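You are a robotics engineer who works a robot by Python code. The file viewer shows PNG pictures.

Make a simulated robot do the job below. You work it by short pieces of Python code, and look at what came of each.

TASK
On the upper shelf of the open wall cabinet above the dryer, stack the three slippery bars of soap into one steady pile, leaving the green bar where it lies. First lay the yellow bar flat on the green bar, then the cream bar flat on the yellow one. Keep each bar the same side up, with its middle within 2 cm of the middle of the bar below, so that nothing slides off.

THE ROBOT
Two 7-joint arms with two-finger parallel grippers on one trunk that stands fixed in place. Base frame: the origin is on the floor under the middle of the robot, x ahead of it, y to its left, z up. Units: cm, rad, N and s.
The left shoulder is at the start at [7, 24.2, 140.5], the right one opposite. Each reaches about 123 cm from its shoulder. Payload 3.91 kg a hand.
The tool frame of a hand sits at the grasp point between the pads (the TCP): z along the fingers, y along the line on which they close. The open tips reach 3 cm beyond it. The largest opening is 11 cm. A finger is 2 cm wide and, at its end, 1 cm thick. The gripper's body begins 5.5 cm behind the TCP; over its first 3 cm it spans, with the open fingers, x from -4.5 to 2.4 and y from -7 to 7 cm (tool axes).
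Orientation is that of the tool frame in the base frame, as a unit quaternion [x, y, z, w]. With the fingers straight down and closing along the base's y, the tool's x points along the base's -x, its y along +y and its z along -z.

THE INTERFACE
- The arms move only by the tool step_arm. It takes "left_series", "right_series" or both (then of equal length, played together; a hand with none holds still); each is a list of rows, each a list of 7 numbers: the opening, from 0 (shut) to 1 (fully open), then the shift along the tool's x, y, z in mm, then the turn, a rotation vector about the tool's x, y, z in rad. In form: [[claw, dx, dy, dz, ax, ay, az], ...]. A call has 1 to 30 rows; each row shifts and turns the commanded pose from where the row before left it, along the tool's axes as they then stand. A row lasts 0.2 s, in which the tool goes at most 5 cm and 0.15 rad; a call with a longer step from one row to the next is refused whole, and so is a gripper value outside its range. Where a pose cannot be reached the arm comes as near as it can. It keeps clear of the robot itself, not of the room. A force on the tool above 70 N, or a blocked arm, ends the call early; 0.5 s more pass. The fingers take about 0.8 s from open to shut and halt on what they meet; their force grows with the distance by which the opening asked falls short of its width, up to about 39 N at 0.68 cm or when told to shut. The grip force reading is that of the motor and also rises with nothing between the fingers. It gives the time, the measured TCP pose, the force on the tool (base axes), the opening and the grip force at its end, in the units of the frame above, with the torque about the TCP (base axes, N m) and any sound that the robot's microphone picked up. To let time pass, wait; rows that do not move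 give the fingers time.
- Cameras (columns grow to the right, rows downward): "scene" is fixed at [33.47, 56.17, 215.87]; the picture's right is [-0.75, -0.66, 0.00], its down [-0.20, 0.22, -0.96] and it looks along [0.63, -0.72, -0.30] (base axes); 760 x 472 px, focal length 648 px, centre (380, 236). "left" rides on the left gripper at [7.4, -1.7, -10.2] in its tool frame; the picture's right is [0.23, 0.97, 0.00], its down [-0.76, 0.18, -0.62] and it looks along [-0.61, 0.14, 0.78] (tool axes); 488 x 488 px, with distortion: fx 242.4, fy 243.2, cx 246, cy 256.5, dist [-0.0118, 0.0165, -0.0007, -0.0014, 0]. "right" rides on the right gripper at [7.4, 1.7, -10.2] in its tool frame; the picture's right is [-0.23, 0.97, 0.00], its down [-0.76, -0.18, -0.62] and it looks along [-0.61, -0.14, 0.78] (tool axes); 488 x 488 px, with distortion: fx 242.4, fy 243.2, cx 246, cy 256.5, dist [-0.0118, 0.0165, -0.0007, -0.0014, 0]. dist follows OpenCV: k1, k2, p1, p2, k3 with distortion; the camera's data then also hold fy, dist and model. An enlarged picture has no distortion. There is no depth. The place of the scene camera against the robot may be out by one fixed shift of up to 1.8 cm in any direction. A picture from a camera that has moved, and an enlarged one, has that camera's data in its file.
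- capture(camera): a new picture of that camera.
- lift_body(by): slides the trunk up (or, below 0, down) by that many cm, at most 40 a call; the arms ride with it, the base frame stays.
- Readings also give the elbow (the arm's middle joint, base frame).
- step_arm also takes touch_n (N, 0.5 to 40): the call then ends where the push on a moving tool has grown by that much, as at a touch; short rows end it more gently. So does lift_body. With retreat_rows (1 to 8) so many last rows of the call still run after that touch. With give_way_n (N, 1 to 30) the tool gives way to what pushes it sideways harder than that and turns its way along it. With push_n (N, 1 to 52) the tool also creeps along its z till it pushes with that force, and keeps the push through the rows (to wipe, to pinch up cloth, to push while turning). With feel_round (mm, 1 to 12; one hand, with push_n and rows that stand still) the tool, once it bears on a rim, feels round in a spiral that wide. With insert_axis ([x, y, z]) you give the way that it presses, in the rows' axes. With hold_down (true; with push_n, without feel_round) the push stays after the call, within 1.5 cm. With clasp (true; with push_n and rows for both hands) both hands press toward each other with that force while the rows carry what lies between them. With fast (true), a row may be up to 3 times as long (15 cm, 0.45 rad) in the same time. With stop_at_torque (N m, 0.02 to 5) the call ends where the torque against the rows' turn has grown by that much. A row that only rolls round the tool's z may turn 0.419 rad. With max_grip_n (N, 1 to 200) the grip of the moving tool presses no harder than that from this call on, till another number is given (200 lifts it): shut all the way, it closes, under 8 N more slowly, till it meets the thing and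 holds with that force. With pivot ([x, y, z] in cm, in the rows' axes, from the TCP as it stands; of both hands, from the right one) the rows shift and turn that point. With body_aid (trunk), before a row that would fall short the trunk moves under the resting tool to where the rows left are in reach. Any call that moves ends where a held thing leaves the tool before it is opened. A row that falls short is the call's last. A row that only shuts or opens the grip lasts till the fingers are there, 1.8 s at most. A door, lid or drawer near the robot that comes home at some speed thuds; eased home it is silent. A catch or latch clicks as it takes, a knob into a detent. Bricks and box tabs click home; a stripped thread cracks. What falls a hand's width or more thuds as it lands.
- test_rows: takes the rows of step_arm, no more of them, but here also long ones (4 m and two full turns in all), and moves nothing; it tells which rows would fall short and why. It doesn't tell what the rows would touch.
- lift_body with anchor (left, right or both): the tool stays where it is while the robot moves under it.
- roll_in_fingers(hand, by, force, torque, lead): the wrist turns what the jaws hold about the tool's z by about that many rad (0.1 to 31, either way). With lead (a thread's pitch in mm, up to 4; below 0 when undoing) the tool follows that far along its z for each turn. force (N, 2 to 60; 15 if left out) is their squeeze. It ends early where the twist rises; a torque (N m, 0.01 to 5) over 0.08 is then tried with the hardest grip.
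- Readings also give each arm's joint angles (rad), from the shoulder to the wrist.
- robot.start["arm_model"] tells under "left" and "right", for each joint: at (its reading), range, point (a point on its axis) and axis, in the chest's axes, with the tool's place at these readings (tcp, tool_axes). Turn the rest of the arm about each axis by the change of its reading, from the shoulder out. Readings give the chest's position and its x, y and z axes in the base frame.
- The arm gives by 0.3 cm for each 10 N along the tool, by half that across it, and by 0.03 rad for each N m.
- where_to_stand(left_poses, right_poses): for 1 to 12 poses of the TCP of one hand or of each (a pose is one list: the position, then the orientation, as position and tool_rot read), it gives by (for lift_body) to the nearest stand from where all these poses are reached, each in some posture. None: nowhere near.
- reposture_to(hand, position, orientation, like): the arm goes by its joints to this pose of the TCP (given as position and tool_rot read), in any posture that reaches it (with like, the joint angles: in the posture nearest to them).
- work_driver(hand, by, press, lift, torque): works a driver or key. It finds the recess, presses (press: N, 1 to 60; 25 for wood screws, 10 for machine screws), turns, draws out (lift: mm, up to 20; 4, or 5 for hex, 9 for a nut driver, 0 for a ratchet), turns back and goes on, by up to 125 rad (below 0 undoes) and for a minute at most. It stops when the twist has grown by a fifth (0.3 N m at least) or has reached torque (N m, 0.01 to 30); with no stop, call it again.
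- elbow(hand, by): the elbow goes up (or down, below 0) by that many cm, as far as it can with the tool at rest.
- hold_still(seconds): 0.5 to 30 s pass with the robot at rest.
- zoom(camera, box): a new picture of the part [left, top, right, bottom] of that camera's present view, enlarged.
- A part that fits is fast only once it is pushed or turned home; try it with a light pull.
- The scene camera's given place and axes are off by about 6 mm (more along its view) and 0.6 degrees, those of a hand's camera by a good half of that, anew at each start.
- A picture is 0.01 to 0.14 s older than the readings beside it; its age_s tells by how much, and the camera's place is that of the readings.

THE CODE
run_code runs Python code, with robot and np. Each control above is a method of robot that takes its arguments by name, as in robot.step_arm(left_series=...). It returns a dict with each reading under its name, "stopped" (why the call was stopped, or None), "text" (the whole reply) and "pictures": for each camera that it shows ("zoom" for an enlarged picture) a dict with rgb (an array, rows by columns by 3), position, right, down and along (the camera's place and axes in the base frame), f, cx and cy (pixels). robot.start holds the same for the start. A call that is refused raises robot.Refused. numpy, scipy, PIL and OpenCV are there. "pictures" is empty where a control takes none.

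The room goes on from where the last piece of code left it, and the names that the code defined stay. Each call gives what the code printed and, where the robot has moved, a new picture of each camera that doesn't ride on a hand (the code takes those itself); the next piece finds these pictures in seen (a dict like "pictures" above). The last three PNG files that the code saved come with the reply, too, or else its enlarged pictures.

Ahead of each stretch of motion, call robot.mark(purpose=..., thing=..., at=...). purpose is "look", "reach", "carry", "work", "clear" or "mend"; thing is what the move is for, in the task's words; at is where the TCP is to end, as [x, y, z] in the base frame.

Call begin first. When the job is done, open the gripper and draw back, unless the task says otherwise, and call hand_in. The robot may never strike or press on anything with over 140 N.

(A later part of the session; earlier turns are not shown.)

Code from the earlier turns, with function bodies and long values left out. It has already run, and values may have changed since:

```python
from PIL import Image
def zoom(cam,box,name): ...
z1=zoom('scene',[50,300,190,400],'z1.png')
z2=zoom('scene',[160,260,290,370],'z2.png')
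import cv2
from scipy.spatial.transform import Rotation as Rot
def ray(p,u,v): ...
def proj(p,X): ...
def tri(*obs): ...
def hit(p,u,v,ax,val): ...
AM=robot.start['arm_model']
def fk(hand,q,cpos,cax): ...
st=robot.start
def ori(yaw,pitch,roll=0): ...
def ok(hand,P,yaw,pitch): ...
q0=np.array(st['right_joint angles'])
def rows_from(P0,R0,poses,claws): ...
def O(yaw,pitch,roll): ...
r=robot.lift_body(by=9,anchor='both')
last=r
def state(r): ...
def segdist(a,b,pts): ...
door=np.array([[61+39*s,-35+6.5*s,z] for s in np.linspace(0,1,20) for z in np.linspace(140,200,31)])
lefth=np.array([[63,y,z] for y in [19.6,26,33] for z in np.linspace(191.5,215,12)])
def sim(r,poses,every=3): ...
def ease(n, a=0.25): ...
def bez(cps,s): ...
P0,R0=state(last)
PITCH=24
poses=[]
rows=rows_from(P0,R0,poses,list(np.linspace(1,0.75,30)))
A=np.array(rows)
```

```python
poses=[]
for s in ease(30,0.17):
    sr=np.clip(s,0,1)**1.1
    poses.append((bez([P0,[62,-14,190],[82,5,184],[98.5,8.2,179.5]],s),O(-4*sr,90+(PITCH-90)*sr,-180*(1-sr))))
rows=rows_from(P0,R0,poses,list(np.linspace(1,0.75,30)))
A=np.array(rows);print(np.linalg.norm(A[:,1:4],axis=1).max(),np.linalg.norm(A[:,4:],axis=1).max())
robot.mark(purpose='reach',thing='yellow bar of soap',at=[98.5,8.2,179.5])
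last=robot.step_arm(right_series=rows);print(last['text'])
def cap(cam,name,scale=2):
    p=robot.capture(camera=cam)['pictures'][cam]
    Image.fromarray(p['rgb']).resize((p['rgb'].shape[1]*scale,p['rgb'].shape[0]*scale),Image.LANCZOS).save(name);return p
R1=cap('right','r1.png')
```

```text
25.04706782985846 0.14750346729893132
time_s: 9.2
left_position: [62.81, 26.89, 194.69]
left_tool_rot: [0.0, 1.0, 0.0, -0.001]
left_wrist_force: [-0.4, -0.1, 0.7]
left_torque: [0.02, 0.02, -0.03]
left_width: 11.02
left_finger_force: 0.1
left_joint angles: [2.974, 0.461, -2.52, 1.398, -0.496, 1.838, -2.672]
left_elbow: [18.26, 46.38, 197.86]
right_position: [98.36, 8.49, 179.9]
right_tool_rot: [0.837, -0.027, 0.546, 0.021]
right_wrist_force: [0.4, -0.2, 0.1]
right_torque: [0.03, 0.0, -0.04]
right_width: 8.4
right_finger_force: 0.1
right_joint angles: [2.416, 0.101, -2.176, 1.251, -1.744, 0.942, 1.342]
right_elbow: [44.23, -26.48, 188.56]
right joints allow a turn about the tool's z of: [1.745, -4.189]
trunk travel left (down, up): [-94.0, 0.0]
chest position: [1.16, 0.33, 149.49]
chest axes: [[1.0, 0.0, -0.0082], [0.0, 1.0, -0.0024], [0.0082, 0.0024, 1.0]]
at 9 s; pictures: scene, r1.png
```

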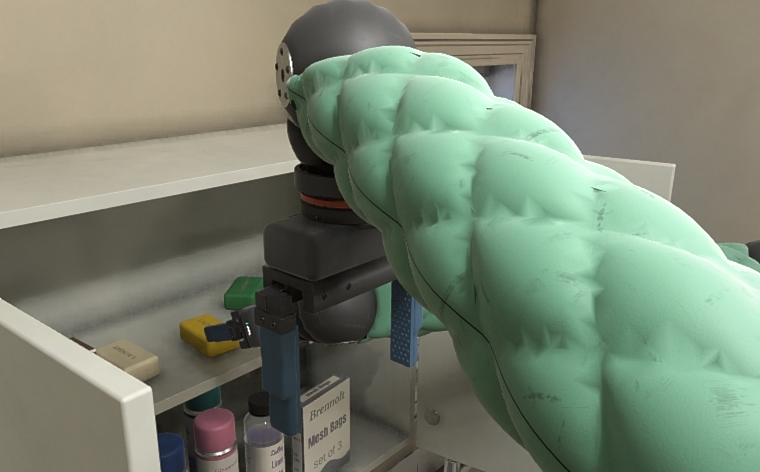

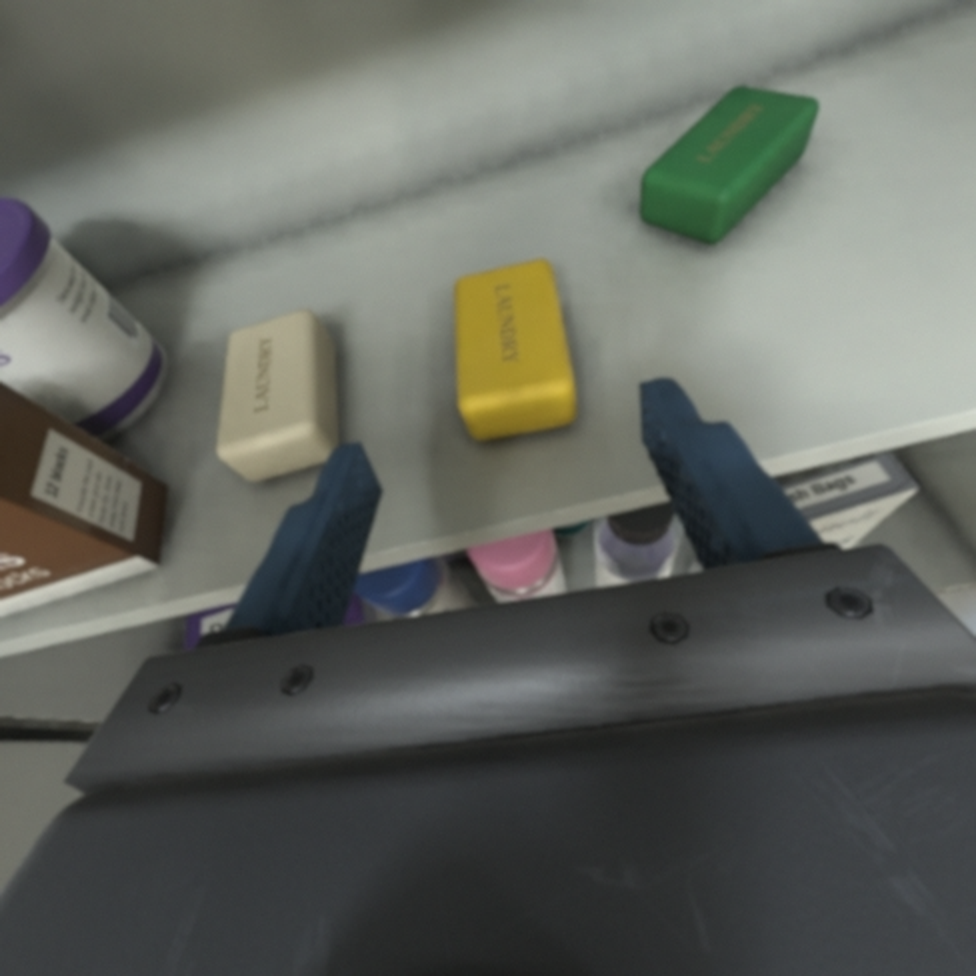

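```python
ry=zoom('right',[200,115,320,235],'ry.png')
rg=zoom('right',[305,25,425,145],'rg.png')
rc=zoom('right',[80,135,200,255],'rc.png')
```

```text
ry.png (488, 488, 3) {'position': array([ 91.83,   7.29, 190.69]), 'right': array([-0.1564, -0.9665, -0.2035]), 'down': array([-0.8641,  0.2336, -0.4457]), 'along': array([ 0.4784,  0.1062, -0.8717]), 'f': 983.6, 'cx': 186.5, 'cy': 573.9, 'age_s': 0.034}
rg.png (488, 488, 3) {'position': array([ 91.83,   7.29, 190.69]), 'right': array([-0.1564, -0.9665, -0.2035]), 'down': array([-0.8641,  0.2336, -0.4457]), 'along': array([ 0.4784,  0.1062, -0.8717]), 'f': 982.9, 'cx': -239.5, 'cy': 934.3, 'age_s': 0.034}
rc.png (488, 488, 3) {'position': array([ 91.83,   7.29, 190.69]), 'right': array([-0.1564, -0.9665, -0.2035]), 'down': array([-0.8641,  0.2336, -0.4457]), 'along': array([ 0.4784,  0.1062, -0.8717]), 'f': 986.4, 'cx': 674.8, 'cy': 493.2, 'age_s': 0.034}
at 9 s; pictures: ry.png, rg.png, rc.png
```

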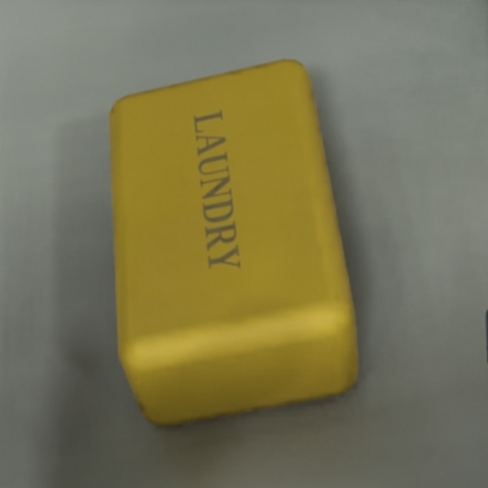

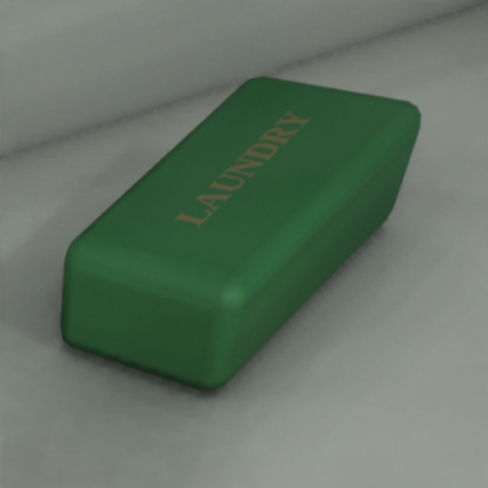

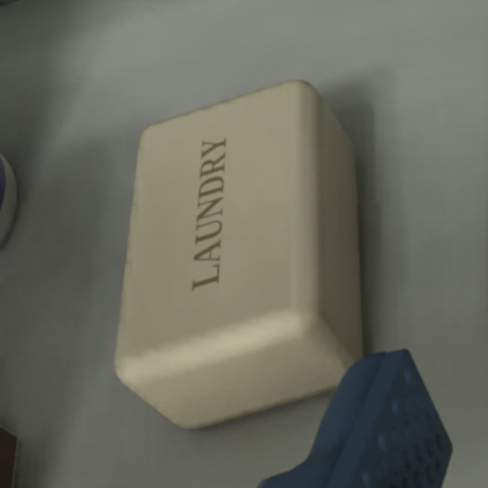

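```python
print('Y L-bl',tri((ry,194,116),(z2,262,260)),'L-top',tri((ry,221,111),(z2,276,254)),'Y-top',tri((ry,240,268),(z2,356,301)))
print('G L-bl',tri((rg,196,228),(z2,455,131)),'L-top',tri((rg,175,220),(z2,440,130)),'Y-top',tri((rg,290,110),(z2,476,82)))
print('C L-bl',tri((rc,218,282),(z1,447,278)),'L-top',tri((rc,192,291),(z1,461,270)),tri((rc,218,282),(z1,461,270)),tri((rc,192,291),(z1,443,278)),'Y-top',tri((rc,202,141),(z1,341,223)))
zf=zoom('scene',[170,290,290,365],'zf.png')
P,Rr=state(last);w=last['right_width']
im=zf['rgb'].copy()
for x in(-1,1):
  for y in(-w/2,-w/2-1,w/2,w/2+1):
    u,v=proj(zf,P+Rr.apply([x,y,3]))[0];cv2.circle(im,(int(round(u)),int(round(v))),2,(255,0,0),-1)
Image.fromarray(im).save('zf.png')
rf=zoom('right',[140,100,400,360],'rf.png')
im=cv2.resize(rf['rgb'],None,fx=2,fy=2,interpolation=cv2.INTER_CUBIC)
for x in(-1,1):
  for y in(-w/2,-w/2-1,w/2,w/2+1):
    u,v=proj(rf,P+Rr.apply([x,y,3]))[0]*2;cv2.circle(im,(int(round(u)),int(round(v))),2,(255,0,0),-1)
Image.fromarray(im).save('rf.png')
```

```text
Y L-bl (array([113.12,   7.1 , 174.76]), [0.15, 0.15]) L-top (array([113.17,   6.45, 174.71]), [0.21, 0.21]) Y-top (array([107.74,   6.95, 174.85]), [0.15, 0.15])
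G L-bl (array([118.03,  -5.03, 174.6 ]), [0.22, 0.22]) L-top (array([118.63,  -4.72, 174.58]), [0.2, 0.2]) Y-top (array([122.02,  -9.06, 174.5 ]), [0.19, 0.19])
C L-bl (array([109.48,  19.36, 174.51]), [0.13, 0.13]) L-top (array([108.56,  19.43, 175.19]), [0.04, 0.04]) (array([109.12,  19.11, 174.81]), [0.11, 0.11]) (array([108.99,  19.73, 174.86]), [0.1, 0.1]) Y-top (array([114.35,  19.97, 174.8 ]), [0.15, 0.15])
zf.png (472, 760, 3) {'position': array([ 33.47,  56.17, 215.87]), 'right': array([-0.7508, -0.6606,  0.    ]), 'down': array([-0.1952,  0.2218, -0.9554]), 'along': array([ 0.6311, -0.7172, -0.2954]), 'f': 4080.6, 'cx': 1324.0, 'cy': -339.8, 'age_s': 0.044}
rf.png (488, 488, 3) {'position': array([ 91.83,   7.29, 190.69]), 'right': array([-0.1564, -0.9665, -0.2035]), 'down': array([-0.8641,  0.2336, -0.4457]), 'along': array([ 0.4784,  0.1062, -0.8717]), 'f': 453.6, 'cx': 198.4, 'cy': 293.0, 'age_s': 0.034}
at 9 s; pictures: zf.png, rf.png
```

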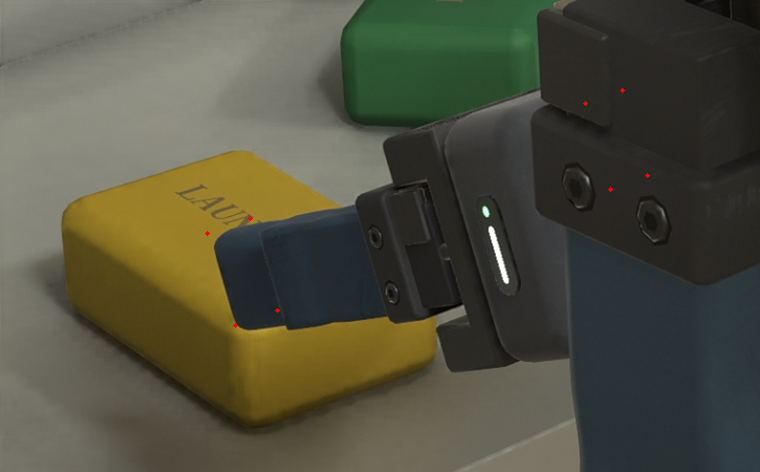

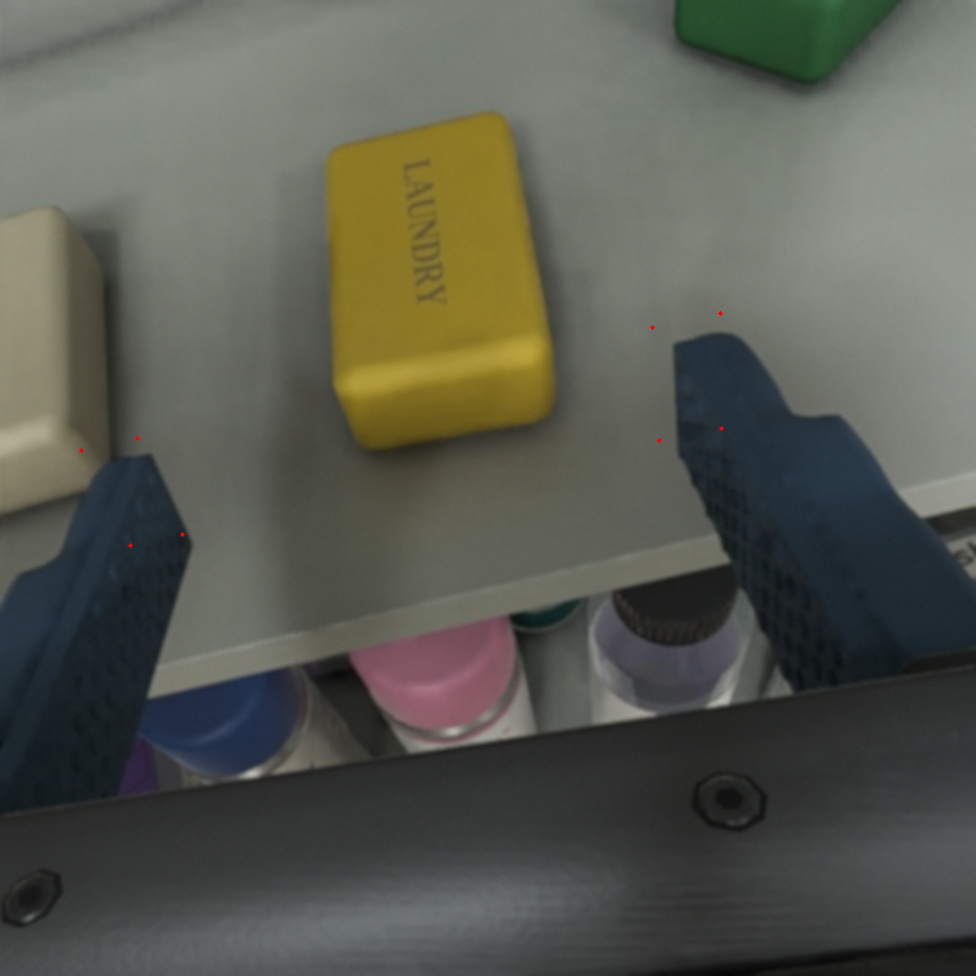

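```python
from scipy.optimize import least_squares
from scipy import ndimage as ndi
def mask(p,kind,seed):
    im=cv2.GaussianBlur(p['rgb'],(3,3),0.8);hsv=cv2.cvtColor(im,cv2.COLOR_RGB2HSV).astype(int);H,Sa,V=hsv[...,0],hsv[...,1],hsv[...,2]
    f=im.astype(float)
    if kind=='Y': m=(H>15)&(H<36)&(Sa>120)
    if kind=='G': m=(H>50)&(H<85)&(Sa>85)
    if kind=='C': m=(H>12)&(H<33)&(Sa>42)&(Sa<130)
    m=ndi.binary_fill_holes(ndi.binary_opening(m,iterations=2));lab,_=ndi.label(m)
    return lab==lab[seed[1],seed[0]]
def contour(m,excl=None,n=70):
    c=max(cv2.findContours(m.astype(np.uint8),cv2.RETR_EXTERNAL,cv2.CHAIN_APPROX_NONE)[0],key=len)[:,0].astype(float)
    c=c[(c[:,0]>2)&(c[:,1]>2)&(c[:,0]<m.shape[1]-3)&(c[:,1]<m.shape[0]-3)]
    if excl is not None: c=c[~excl(c[:,0],c[:,1])]
    return c[np.linspace(0,len(c)-1,n).astype(int)]+0.5
i=np.arange(150)+.5;ph=np.arccos(1-2*i/150);th=np.pi*(1+5**.5)*i
SPH=np.stack([np.cos(th)*np.sin(ph),np.sin(th)*np.sin(ph),np.cos(ph)],1)
OCT=np.array([[np.cos(a)*np.cos(b),np.sin(a)*np.cos(b),np.sin(b)] for a in np.linspace(0,np.pi/2,5) for b in np.linspace(0,np.pi/2,5)])
SG=np.array([[a,b,c] for a in(-1,1) for b in(-1,1) for c in(-1,1)])
def boxpts(c,Rm,dims,r):
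    h=np.array(dims)/2-r
    return np.concatenate([(h+r*OCT)*s for s in SG])@Rm.T+c
def Rz(d): return Rot.from_euler('z',d,degrees=True).as_matrix()
def pj(p,X):
    if p.get('dist') is not None: return proj(p,X)
    X=np.atleast_2d(X)-p['position'];z=X@p['along']
    return np.stack([p['f']*(X@p['right'])/z+p['cx'],p['f']*(X@p['down'])/z+p['cy']],1)
from scipy.spatial import ConvexHull
def sil(p,pts,c):
    E=ConvexHull(pj(p,pts)).equations
    return (c@E[:,:2].T+E[:,2]).max(1)+0.5
def adj(p,d):
    # d: shift (cm) and turn (deg) in the camera's own axes
    M=np.stack([p['right'],p['down'],p['along']],1);q=dict(p)
    q['position']=p['position']+M@d[:3];M2=M@Rot.from_rotvec(np.radians(d[3:])).as_matrix()
    q['right'],q['down'],q['along']=M2.T;return q
OBS=[('Y','s',z2,contour(mask(z2,'Y',(300,330)))),
     ('G','s',z2,contour(mask(z2,'G',(430,180)),lambda u,v:(u>515)&(v>105))),
     ('C','s',z1,contour(mask(z1,'C',(450,300)),lambda u,v:(v>255+(u-270)*0.6-10)|(u<275))),
     ('Y','r',ry,contour(mask(ry,'Y',(280,250)))),
     ('G','r',rg,contour(mask(rg,'G',(150,300)))),
     ('C','r',rc,contour(mask(rc,'C',(270,250)),lambda u,v:(u>325)&(v>345)))]
tiles=[]
for k,_,p,c in OBS:
    im=p['rgb'].copy()
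    for u,v in c: cv2.circle(im,(int(u),int(v)),2,(255,0,0),-1)
    tiles.append(cv2.resize(im,(int(im.shape[1]*400/im.shape[0]),400)))
Image.fromarray(np.vstack([np.hstack([tiles[i],tiles[i+3]]) for i in range(3)])).save('m.png')
LET=[('Y',(ry,194,116),(z2,262,260)),('Y',(ry,221,111),(z2,276,254)),('Y',(ry,240,268),(z2,356,301)),
     ('G',(rg,196,228),(z2,455,131)),('G',(rg,175,220),(z2,440,130)),('G',(rg,290,110),(z2,476,82)),
     ('C',(rc,218,282),(z1,461,270)),('C',(rc,192,291),(z1,443,278)),('C',(rc,202,141),(z1,341,223))]
P1,Rr1=state(last)
Ps,Rs=state(st)
def unpack(x):
    return dict(s=x[0:6],r=x[6:12],zs=x[12],rad=x[13],Y=x[14:20],G=x[20:26],C=x[26:32],fw=x[32],dw=x[33])
def bar(b,zs,rad): return boxpts(np.array([b[0],b[1],zs+b[5]/2]),Rz(b[2]),b[3:6],rad)
def res(x):
    u=unpack(x);o=[u['s'][:3]/0.9,u['s'][3:]/0.4,u['r'][:3]/0.25,u['r'][3:]/0.25,[u['dw']/0.1]]
    for k,cam,p,c in OBS: o.append(sil(adj(p,u[cam]),bar(u[k],u['zs'],u['rad']),c)/3)
    for k,a,b in LET:
        oo,d=ray(adj(a[0],u['r']),a[1],a[2]);X=oo+d*(u['zs']+u[k][5]-oo[2])/d[2]
        o.append((pj(adj(b[0],u['s']),X)[0]-b[1:])/3)
    w=8.4+u['dw'];f=u['fw']
    o.append((pj(adj(rf,u['r']),P1+Rr1.apply([[f,-w/2,3],[-f,-w/2,3],[f,w/2,3],[-f,w/2,3]]))*2-[[150,455],[192,543],[674,344],[680,456]]).ravel()/4)
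    o.append((pj(adj(zf,u['s']),P1+Rr1.apply([[0,-w/2-0.95,3]]))-[[226,284]]).ravel()/5)
    return np.concatenate(o)
x0=np.r_[np.zeros(12),171.8,0.45,110.4,7,-4,8.7,4.9,2.9,120,-7,-52,8.7,4.9,2.9,111.7,19.5,5,8.7,4.9,2.9,1,0]
sol=least_squares(res,x0,loss='soft_l1',diff_step=None,x_scale=1.0);U=unpack(sol.x)
sd=unpack(np.sqrt(np.diag(np.linalg.inv(sol.jac.T@sol.jac))))
for k in U: print(k,np.round(U[k],2),'+-',np.round(sd[k],2))
print(sol.cost,np.round(res(sol.x)[-28:],1))
```

```text
s [-1.01 -0.39  0.6  -0.21  0.41 -0.23] +- [0.51 0.34 0.89 0.17 0.3  0.2 ]
r [-0.17 -0.24 -0.   -0.03 -0.31 -0.18] +- [0.08 0.07 0.16 0.2  0.25 0.24]
zs 171.9 +- 0.14
rad 0.64 +- 0.05
Y [110.42   7.23  -5.24   8.83   5.19   3.04] +- [0.16 0.06 0.36 0.12 0.06 0.06]
G [119.53  -6.49 -52.73   8.79   5.15   2.97] +- [0.28 0.2  0.47 0.14 0.07 0.06]
C [111.61  19.62   1.75   8.78   5.12   3.16] +- [0.17 0.14 0.42 0.11 0.07 0.06]
fw 0.97 +- 0.05
dw 0.11 +- 0.1
27.653743211428726 [-0.5  0.4  0.8  0.7 -0.1  0.7  0.1  0.4 -0.3  0.2 -0.9  0.  -0.2 -0.1
 -1.3  0.3 -0.2  0.3  0.  -0.3  0.2  0.6 -0.2  0.1 -0.4 -0.9  0.6 -0.1]
at 9 s; pictures: m.png
```

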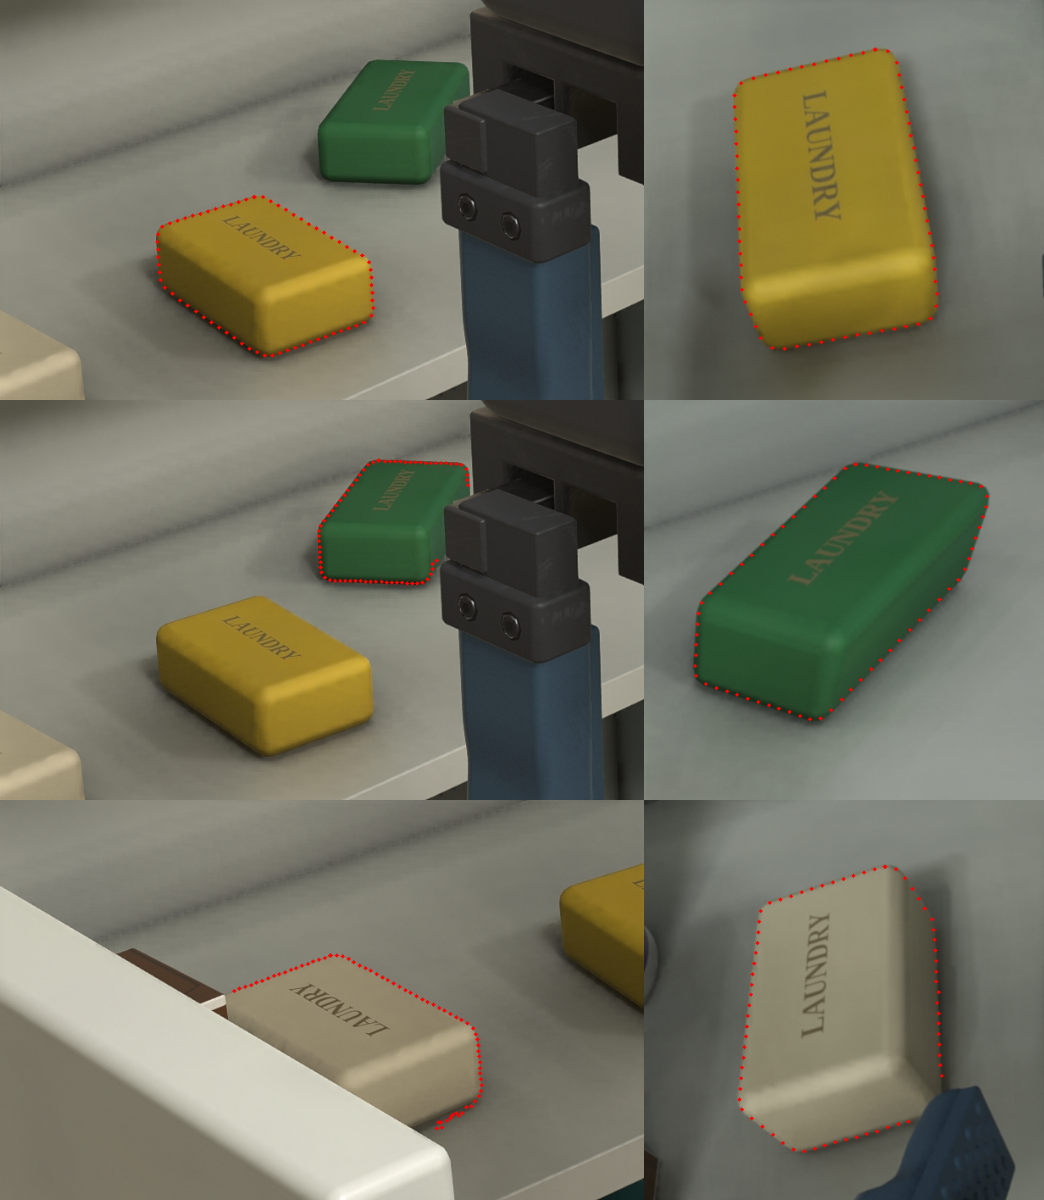

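```python
R1a=adj(R1,U['r'])
print('shelf edge',[hit(R1a,u/2,v/2,2,U['zs']) for u,v in [(10,638),(450,534),(960,410)]])
print('brown box',[hit(R1a,u/2,v/2,2,U['zs']) for u,v in [(167,487),(158,567)]],'tub',[hit(R1a,u/2,v/2,2,U['zs']) for u,v in [(168,365),(150,408),(110,437)]])
def dirv(yaw): return np.array([np.cos(np.radians(yaw)),np.sin(np.radians(yaw)),0])
def ypr(Rr):
    z=Rr.apply([0,0,1]);y=Rr.apply([0,1,0])
    return np.degrees([np.arctan2(z[1],z[0]),-np.arcsin(z[2]),np.arcsin(y[2])]).round(2)
def path(r,cps,Rn,n,a=0.3):
    P,Rr=state(r);rv=(Rr.inv()*Rn).as_rotvec()
    return [(bez([P]+list(cps),s),Rr*Rot.from_rotvec(rv*s)) for s in ease(n,a)]
def show(r):
    P,Rr=state(r);print('stopped',r['stopped'],'P',P,'ypr',ypr(Rr),'F',r['right_wrist_force'],'T',r['right_torque'],'w',r['right_width'],r['right_finger_force'],'el',r['right_elbow'],'q',r['right_joint angles'])
    for l in r['text'].split('\n'):
        if not l.startswith(('left','right_','chest','trunk','time','right joints')): print('  >',l)
def go(poses,claw,**kw):
    global last
    P,Rr=state(last);last=robot.step_arm(right_series=rows_from(P,Rr,poses,claw),**kw);show(last)
BACK=1.6;ZG=U['zs']+2.55
yawY=U['Y'][2];GY=np.array([U['Y'][0],U['Y'][1],ZG])-BACK*dirv(yawY);print(GY)
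pre=GY-0.8*dirv(yawY)+[0,0,1.0]
poses=path(last,[pre-5*dirv(yawY)+[0,0,2.2],pre],ori(yawY,PITCH),9)
sim(last,poses,4)
robot.mark(purpose='reach',thing='yellow bar of soap',at=[float(v) for v in GY])
go(poses,0.75)
R2=cap('right','r2.png')
ry2=zoom('right',[165,130,345,310],'ry2.png')
rg2=zoom('right',[340,30,488,178],'rg2.png')
```

```text
shelf edge [array([101.91,  34.6 , 171.9 ]), array([101.93,  11.85, 171.9 ]), array([102.05,  -9.47, 171.9 ])]
brown box [array([108.78,  27.34, 171.9 ]), array([103.89,  26.92, 171.9 ])] tub [array([118.75,  29.14, 171.9 ]), array([115.27,  29.74, 171.9 ]), array([113.75,  32.14, 171.9 ])]
[108.82654117   7.37653758 174.45141971]
0 [ 98.6   8.5 179.8] q [ 2.41  0.1  -2.17  1.24 -1.74  0.94  1.33] el [ 45. -26. 188.] wr [ 80.  10. 188.] door arm 17.7 hand 30.3 left 19.4 err 0.00
4 [103.9   7.9 177.3] q [ 2.33  0.06 -2.19  1.11 -1.74  0.91  1.29] el [ 48. -24. 185.] wr [ 85.   9. 186.] door arm 16.7 hand 29.7 left 23.3 err 0.00
8 [108.    7.4 175.5] q [ 2.26  0.03 -2.19  0.99 -1.73  0.88  1.23] el [ 51. -22. 182.] wr [ 89.   9. 184.] door arm 16.4 hand 29.5 left 26.1 err 0.00
stopped None P [107.97   7.38 175.25] ypr [-5.33 24.29 -0.24] F [-0.7, 0.5, 0.2] T [0.03, 0.0, 0.02] w 8.4 0.0 el [50.14, -22.94, 182.14] q [2.26, 0.03, -2.196, 0.995, -1.731, 0.883, 1.239]
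ry2.png (488, 488, 3) {'position': array([101.53,   6.25, 186.19]), 'right': array([-0.1836, -0.9603, -0.2099]), 'down': array([-0.8604,  0.2602, -0.4382]), 'along': array([ 0.4754,  0.1002, -0.874 ]), 'f': 655.8, 'cx': 219.1, 'cy': 342.3, 'age_s': 0.024}
rg2.png (488, 488, 3) {'position': array([101.53,   6.25, 186.19]), 'right': array([-0.1836, -0.9603, -0.2099]), 'down': array([-0.8604,  0.2602, -0.4382]), 'along': array([ 0.4754,  0.1002, -0.874 ]), 'f': 802.3, 'cx': -310.6, 'cy': 743.8, 'age_s': 0.024}
at 11 s; pictures: scene, r2.png, ry2.png, rg2.png
```

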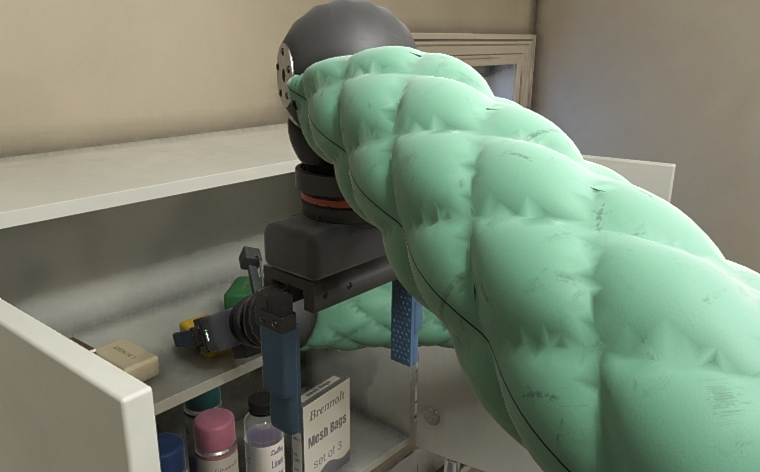

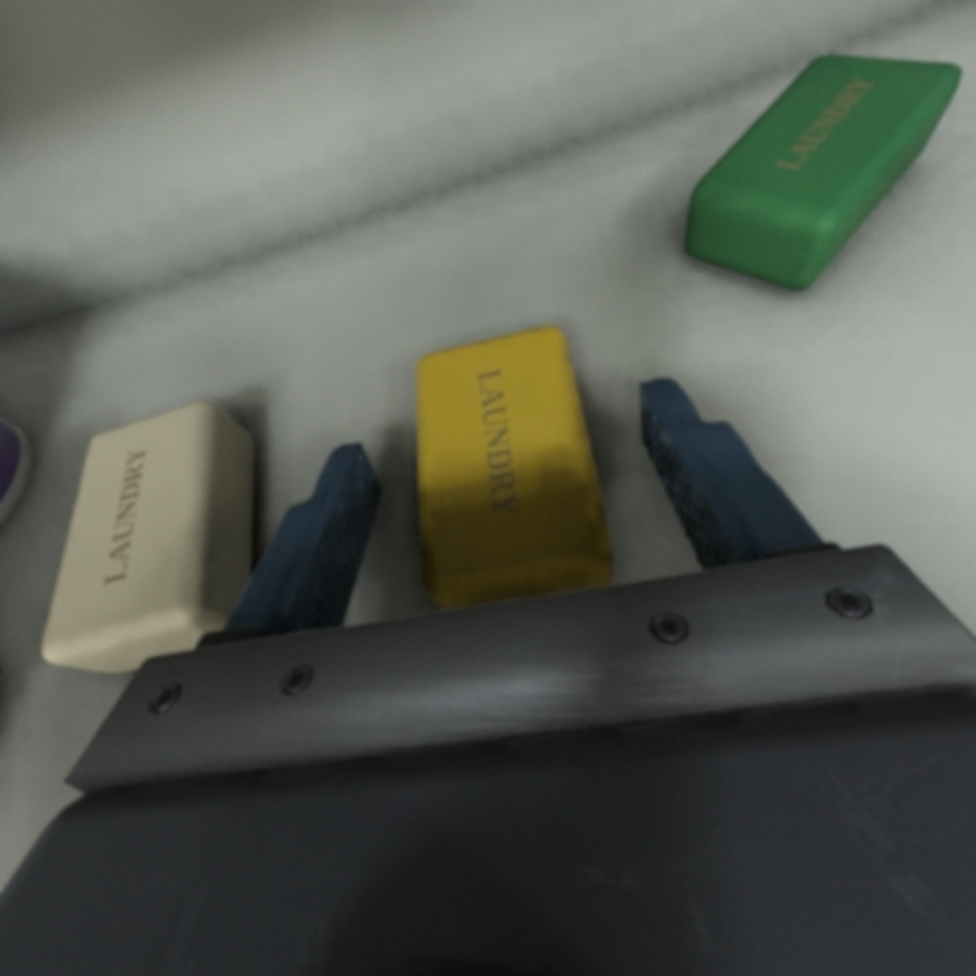

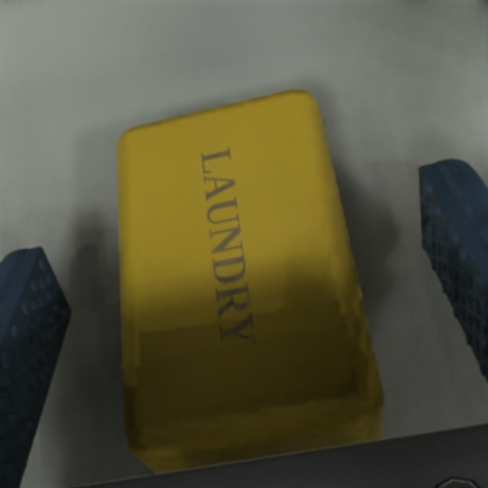

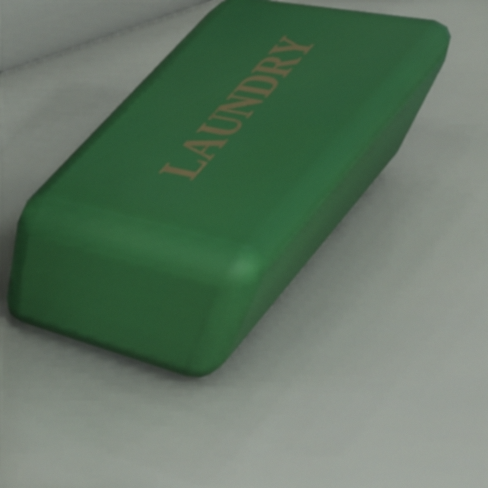

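```python
rc2=zoom('right',[5,185,165,345],'rc2.png')
OBS+= [('Y','r',ry2,contour(mask(ry2,'Y',(280,200)),lambda u,v:v>430)),
       ('G','r',rg2,contour(mask(rg2,'G',(150,300)))),
       ('C','r',rc2,contour(mask(rc2,'C',(230,250)),lambda u,v:(u>190)&(v>320)))]
sol=least_squares(res,sol.x,loss='soft_l1');U=unpack(sol.x)
sd=unpack(np.sqrt(np.diag(np.linalg.inv(sol.jac.T@sol.jac))))
for k in U: print(k,np.round(U[k],2),'+-',np.round(sd[k],2))
print(sol.cost)
zf2=zoom('scene',[160,290,280,375],'zf2.png')
```

```text
rc2.png (488, 488, 3) {'position': array([101.53,   6.25, 186.19]), 'right': array([-0.1836, -0.9603, -0.2099]), 'down': array([-0.8604,  0.2602, -0.4382]), 'along': array([ 0.4754,  0.1002, -0.874 ]), 'f': 740.9, 'cx': 732.9, 'cy': 217.7, 'age_s': 0.024}
s [-1.84 -0.34  0.56 -0.25  0.98 -0.09] +- [0.29 0.29 0.29 0.14 0.15 0.18]
r [-0.29 -0.29 -0.07 -0.27  0.04  0.39] +- [0.04 0.06 0.12 0.06 0.1  0.11]
zs 171.85 +- 0.1
rad 0.62 +- 0.04
Y [110.34   7.14  -5.84   8.73   5.19   3.06] +- [0.09 0.04 0.18 0.06 0.03 0.04]
G [119.32  -6.68 -53.22   8.8    5.15   2.94] +- [0.11 0.06 0.25 0.08 0.04 0.04]
C [111.64  19.5    0.9    8.71   5.16   3.17] +- [0.09 0.05 0.25 0.05 0.04 0.04]
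fw 0.97 +- 0.06
dw 0.14 +- 0.08
73.02852569069196
zf2.png (472, 760, 3) {'position': array([ 33.47,  56.17, 215.87]), 'right': array([-0.7508, -0.6606,  0.    ]), 'down': array([-0.1952,  0.2218, -0.9554]), 'along': array([ 0.6311, -0.7172, -0.2954]), 'f': 3600.6, 'cx': 1268.5, 'cy': -299.9, 'age_s': 0.035}
at 11 s; pictures: rc2.png, zf2.png
```

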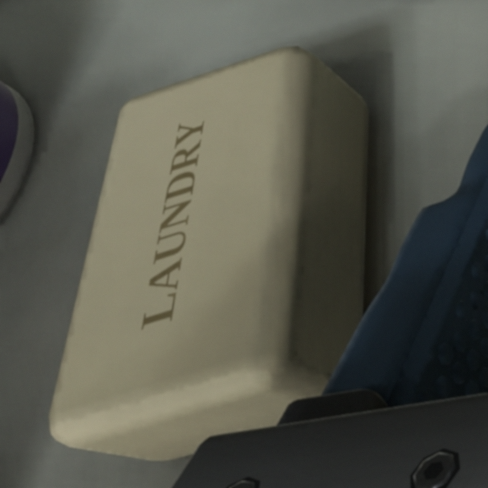

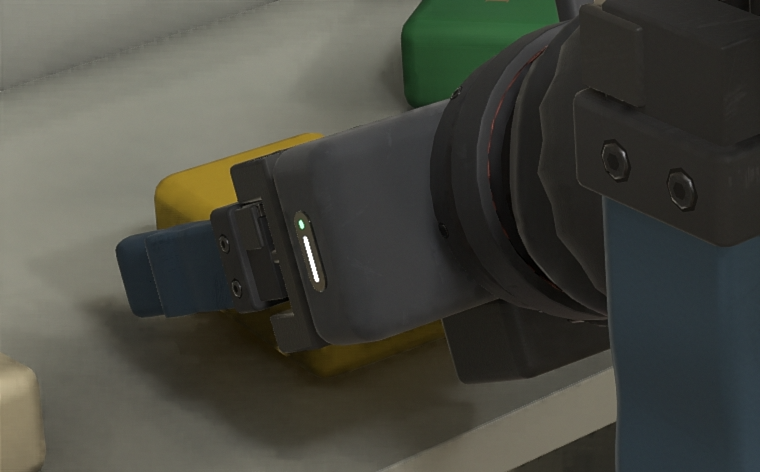

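```python
ZG=U['zs']+2.55
yawY=U['Y'][2];GY=np.array([U['Y'][0],U['Y'][1],ZG])-BACK*dirv(yawY);print(GY)
robot.mark(purpose='reach',thing='yellow bar of soap',at=[float(v) for v in GY])
go(path(last,[GY],ori(yawY,PITCH),4),[0.72,0.68,0.64,0.6],touch_n=4)
if not last['stopped']:
    last=robot.step_arm(right_series=[[0,0,0,0,0,0,0]]*2,max_grip_n=20);show(last)
ry3=zoom('right',[165,130,345,310],'ry3.png')
```

```text
[108.74786417   7.3065425  174.39712209]
stopped None P [108.82   7.44 174.52] ypr [-5.68 23.95  0.19] F [-0.2, -0.3, -1.0] T [-0.07, 0.03, 0.0] w 6.64 0.0 el [50.67, -22.46, 181.74] q [2.246, 0.021, -2.204, 0.979, -1.745, 0.876, 1.243]
stopped None P [108.93   7.38 174.48] ypr [-5.53 23.71 -0.07] F [-0.9, -0.6, 0.0] T [-0.04, 0.05, -0.02] w 5.19 19.4 el [50.65, -22.39, 181.93] q [2.246, 0.023, -2.204, 0.981, -1.747, 0.874, 1.246]
ry3.png (488, 488, 3) {'position': array([102.26,   6.21, 185.32]), 'right': array([-0.1869, -0.9602, -0.2078]), 'down': array([-0.8559,  0.263 , -0.4454]), 'along': array([ 0.4823,  0.0946, -0.8709]), 'f': 655.8, 'cx': 219.1, 'cy': 342.3, 'age_s': 0.042}
at 14 s; pictures: scene, ry3.png
```

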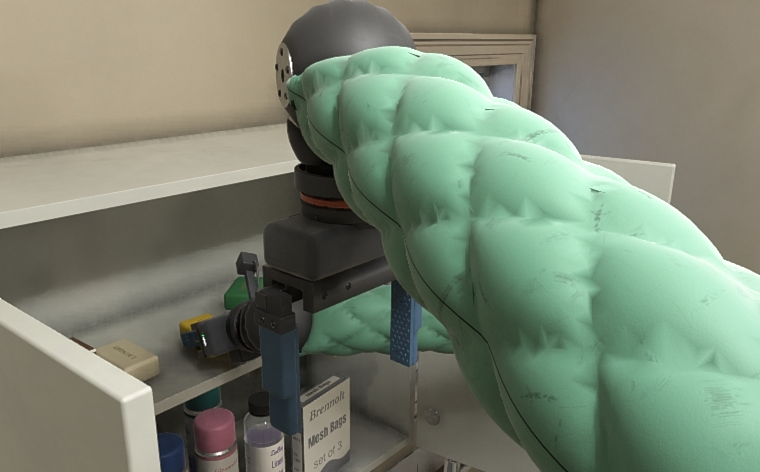

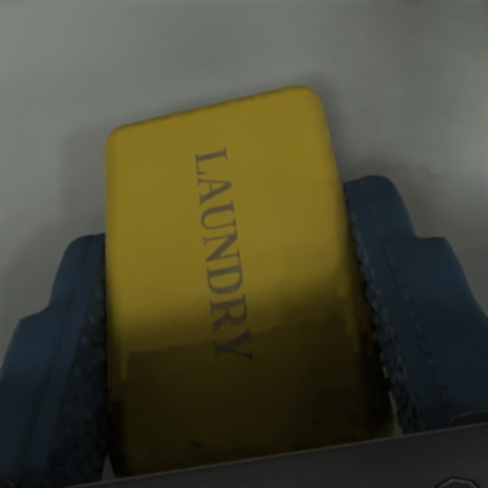

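```python
def fitbar(views,dims,z,x0):
    f=lambda x:np.concatenate([sil(p,boxpts(np.array([x[0],x[1],z]),Rz(x[2]),dims,U['rad']),c)/3 for p,c in views])
    s=least_squares(f,x0,loss='soft_l1');return s.x.round(2),round(float(np.sqrt(np.mean(s.fun**2))*3),2)
Pg,Rg=state(last)
fy,e=fitbar([(adj(ry3,U['r']),contour(mask(ry3,'Y',(280,200)),lambda u,v:v>300))],U['Y'][3:],U['zs']+U['Y'][5]/2,U['Y'][:3]);print(fy,e)
offY=np.array([fy[0],fy[1],U['zs']])-Pg;print('bar bottom centre from TCP',offY)
topG=U['zs']+3.0
place=np.array([U['G'][0],U['G'][1],topG])-offY;print('place',place)
hov=place+[0,0,1.2]
poses=path(last,[Pg+[0,0,4.5],Pg+[0,-1,5.6],hov+[-4,3,0.6],hov],Rg,18)
for p,_ in poses[::2]: print((p+offY).round(1),end=' ')
print();sim(last,poses,6)
t=robot.test_rows(right_series=rows_from(Pg,Rg,poses,0));print(t['text'])
if 'every row' in t['text']:
    robot.mark(purpose='carry',thing='yellow bar of soap',at=[float(v) for v in place])
    go(poses,0)
    R4=cap('right','r4.png')
    ry4=zoom('right',[165,130,345,310],'ry4.png')
    zs4=zoom('scene',[190,235,300,325],'zs4.png')
```

```text
[110.44   7.1   -6.19] 1.12
bar bottom centre from TCP [ 1.51       -0.28       -2.63287791]
place [117.80738181  -6.40358796 177.48      ]
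[110.4   7.1 172. ] [110.4   7.1 172.9] [110.5   6.7 174.5] [111.1   5.5 175.9] [112.2   3.2 176.5] [114.    0.  176.7] [116.3  -3.5 176.5] [118.2  -5.7 176.2] [119.2  -6.6 176.1] 
0 [108.9   7.4 174.6] q [ 2.25  0.02 -2.2   0.98 -1.74  0.88  1.24] el [ 51. -22. 181.] wr [ 90.   9. 183.] door arm 16.2 hand 29.6 left 26.9 err 0.00
6 [109.6   5.8 178.5] q [ 2.25  0.03 -2.17  0.9  -1.69  0.89  1.13] el [ 51. -22. 182.] wr [ 91.   7. 187.] door arm 16.2 hand 28.0 left 27.3 err 0.00
12 [114.8  -3.2 179.1] q [ 2.18  0.08 -2.15  0.77 -1.64  0.83  0.95] el [ 53. -25. 179.] wr [ 96.  -2. 188.] door arm 12.4 hand 19.7 left 35.3 err 0.00
17 [117.8  -6.4 178.7] q [ 2.12  0.07 -2.12  0.64 -1.61  0.81  0.83] el [ 55. -25. 176.] wr [ 99.  -5. 187.] door arm 12.1 hand 17.4 left 38.2 err 0.00
every row is in reach
stopped None P [117.74  -6.51 178.71] ypr [-5.53 23.71 -0.07] F [0.2, 0.5, -0.7] T [0.0, -0.02, 0.04] w 5.19 19.2 el [54.11, -25.03, 176.06] q [2.122, 0.077, -2.103, 0.646, -1.637, 0.813, 0.838]
ry4.png (488, 488, 3) {'position': array([111.27,  -7.56, 189.59]), 'right': array([-0.1864, -0.9599, -0.2097]), 'down': array([-0.8559,  0.2634, -0.4451]), 'along': array([ 0.4824,  0.0965, -0.8706]), 'f': 655.8, 'cx': 219.1, 'cy': 342.3, 'age_s': 0.043}
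zs4.png (472, 760, 3) {'position': array([ 33.47,  56.17, 215.87]), 'right': array([-0.7508, -0.6606,  0.    ]), 'down': array([-0.1952,  0.2218, -0.9554]), 'along': array([ 0.6311, -0.7172, -0.2954]), 'f': 3400.5, 'cx': 1088.0, 'cy': 5.2, 'age_s': 0.02}
at 18 s; pictures: scene, r4.png, ry4.png, zs4.png
```

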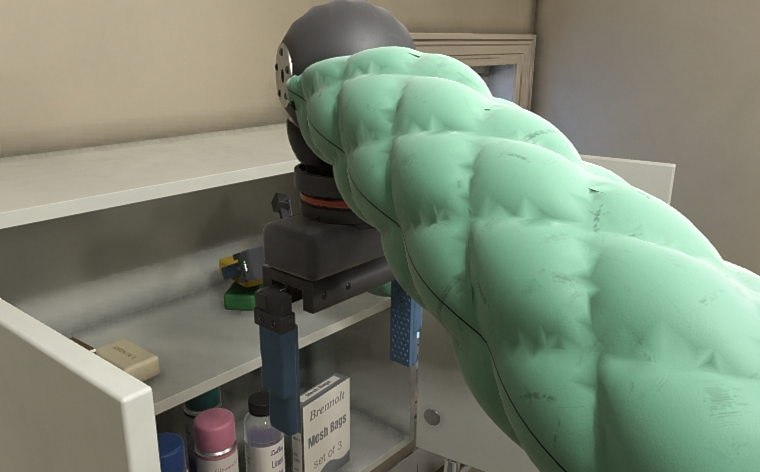

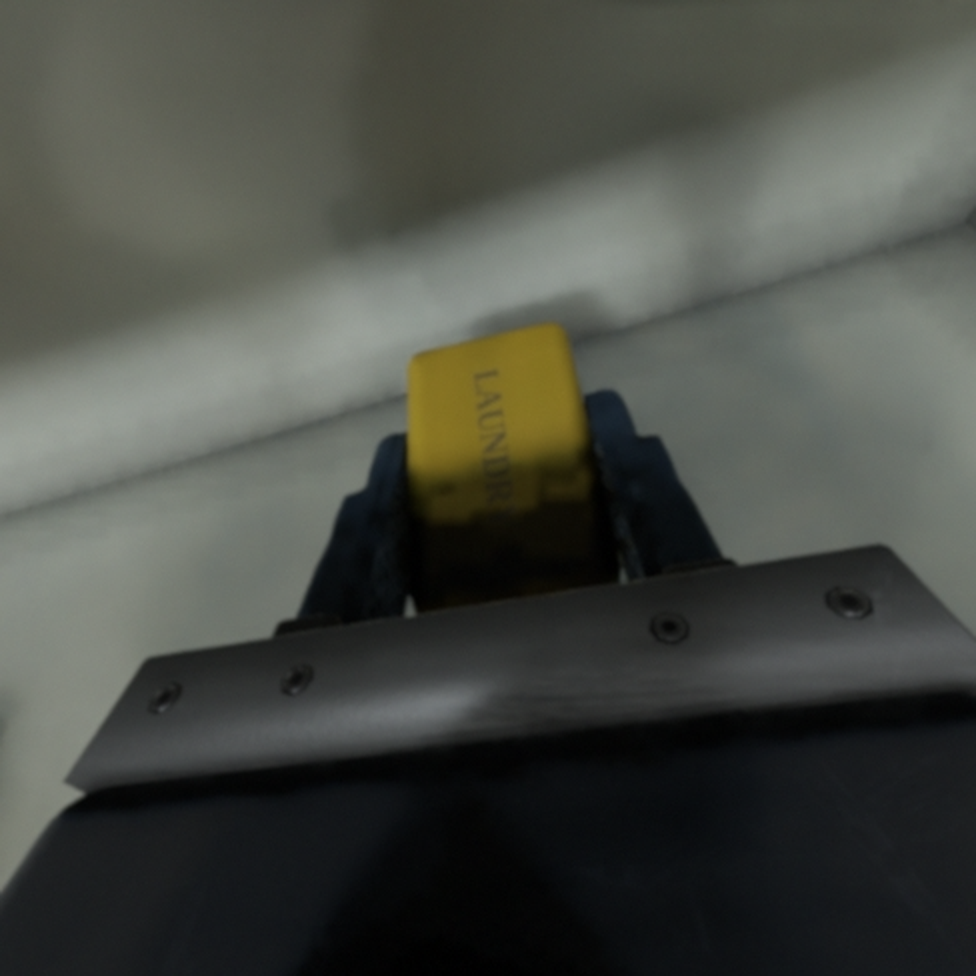

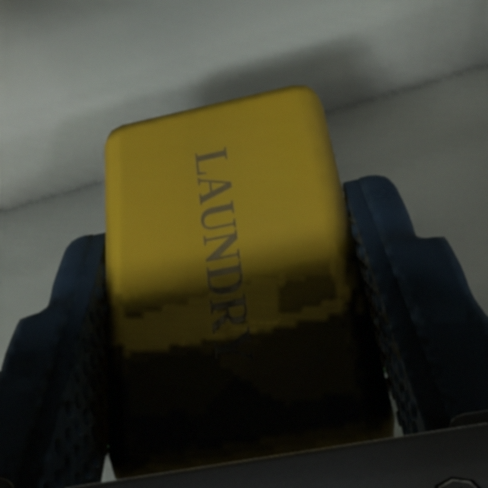

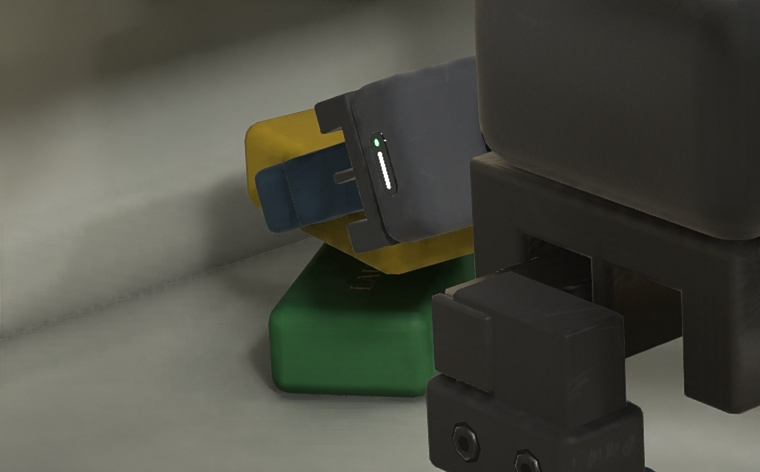

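```python
def overlay(p,items,name):
    im=p['rgb'].copy()
    for pts,col in items:
        q=pj(p,pts);h=q[ConvexHull(q).vertices];cv2.polylines(im,[np.round(h).astype(np.int32)],True,col,1)
    Image.fromarray(im).save(name)
P,Rr=state(last)
poses=[(np.array([place[0],place[1],z]),Rr) for z in place[2]+np.array([0.9,0.6,0.4,0.25,0.12,0.0,-0.1,-0.2,-0.3])]
robot.mark(purpose='carry',thing='yellow bar of soap',at=[float(v) for v in place])
go(poses,0,touch_n=2.0)
ry5=zoom('right',[165,130,345,310],'ry5.png')
zs5=zoom('scene',[190,235,300,325],'zs5.png')
P,Rr=state(last)
overlay(adj(zs5,U['s']),[(bar(U['G'],U['zs'],U['rad']),(255,0,0)),(boxpts(P+offY+[0,0,1.53],Rz(-6),U['Y'][3:],U['rad']),(0,255,255))],'zs5.png')
```

```text
stopped stopped in row 8 (right hand): the force on the tool changed by as much as was asked; the commanded pose now lies on the row's line, as far along as the tool got P [117.8   -6.31 177.52] ypr [-5.53 23.71 -0.07] F [-0.4, 0.6, -0.6] T [-0.02, 0.0, 0.03] w 5.19 19.5 el [54.16, -25.55, 176.06] q [2.121, 0.084, -2.114, 0.675, -1.655, 0.805, 0.871]
  > stopped in row 8 (right hand): the force on the tool changed by as much as was asked; the commanded pose now lies on the row's line, as far along as the tool got
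ry5.png (488, 488, 3) {'position': array([111.26,  -7.38, 188.36]), 'right': array([-0.187 , -0.96  , -0.2085]), 'down': array([-0.8563,  0.2633, -0.4443]), 'along': array([ 0.4814,  0.0955, -0.8712]), 'f': 655.8, 'cx': 219.1, 'cy': 342.3, 'age_s': 0.047}
zs5.png (472, 760, 3) {'position': array([ 33.47,  56.17, 215.87]), 'right': array([-0.7508, -0.6606,  0.    ]), 'down': array([-0.1952,  0.2218, -0.9554]), 'along': array([ 0.6311, -0.7172, -0.2954]), 'f': 3400.5, 'cx': 1088.0, 'cy': 5.2, 'age_s': 0.024}
at 20 s; pictures: scene, ry5.png, zs5.png
```

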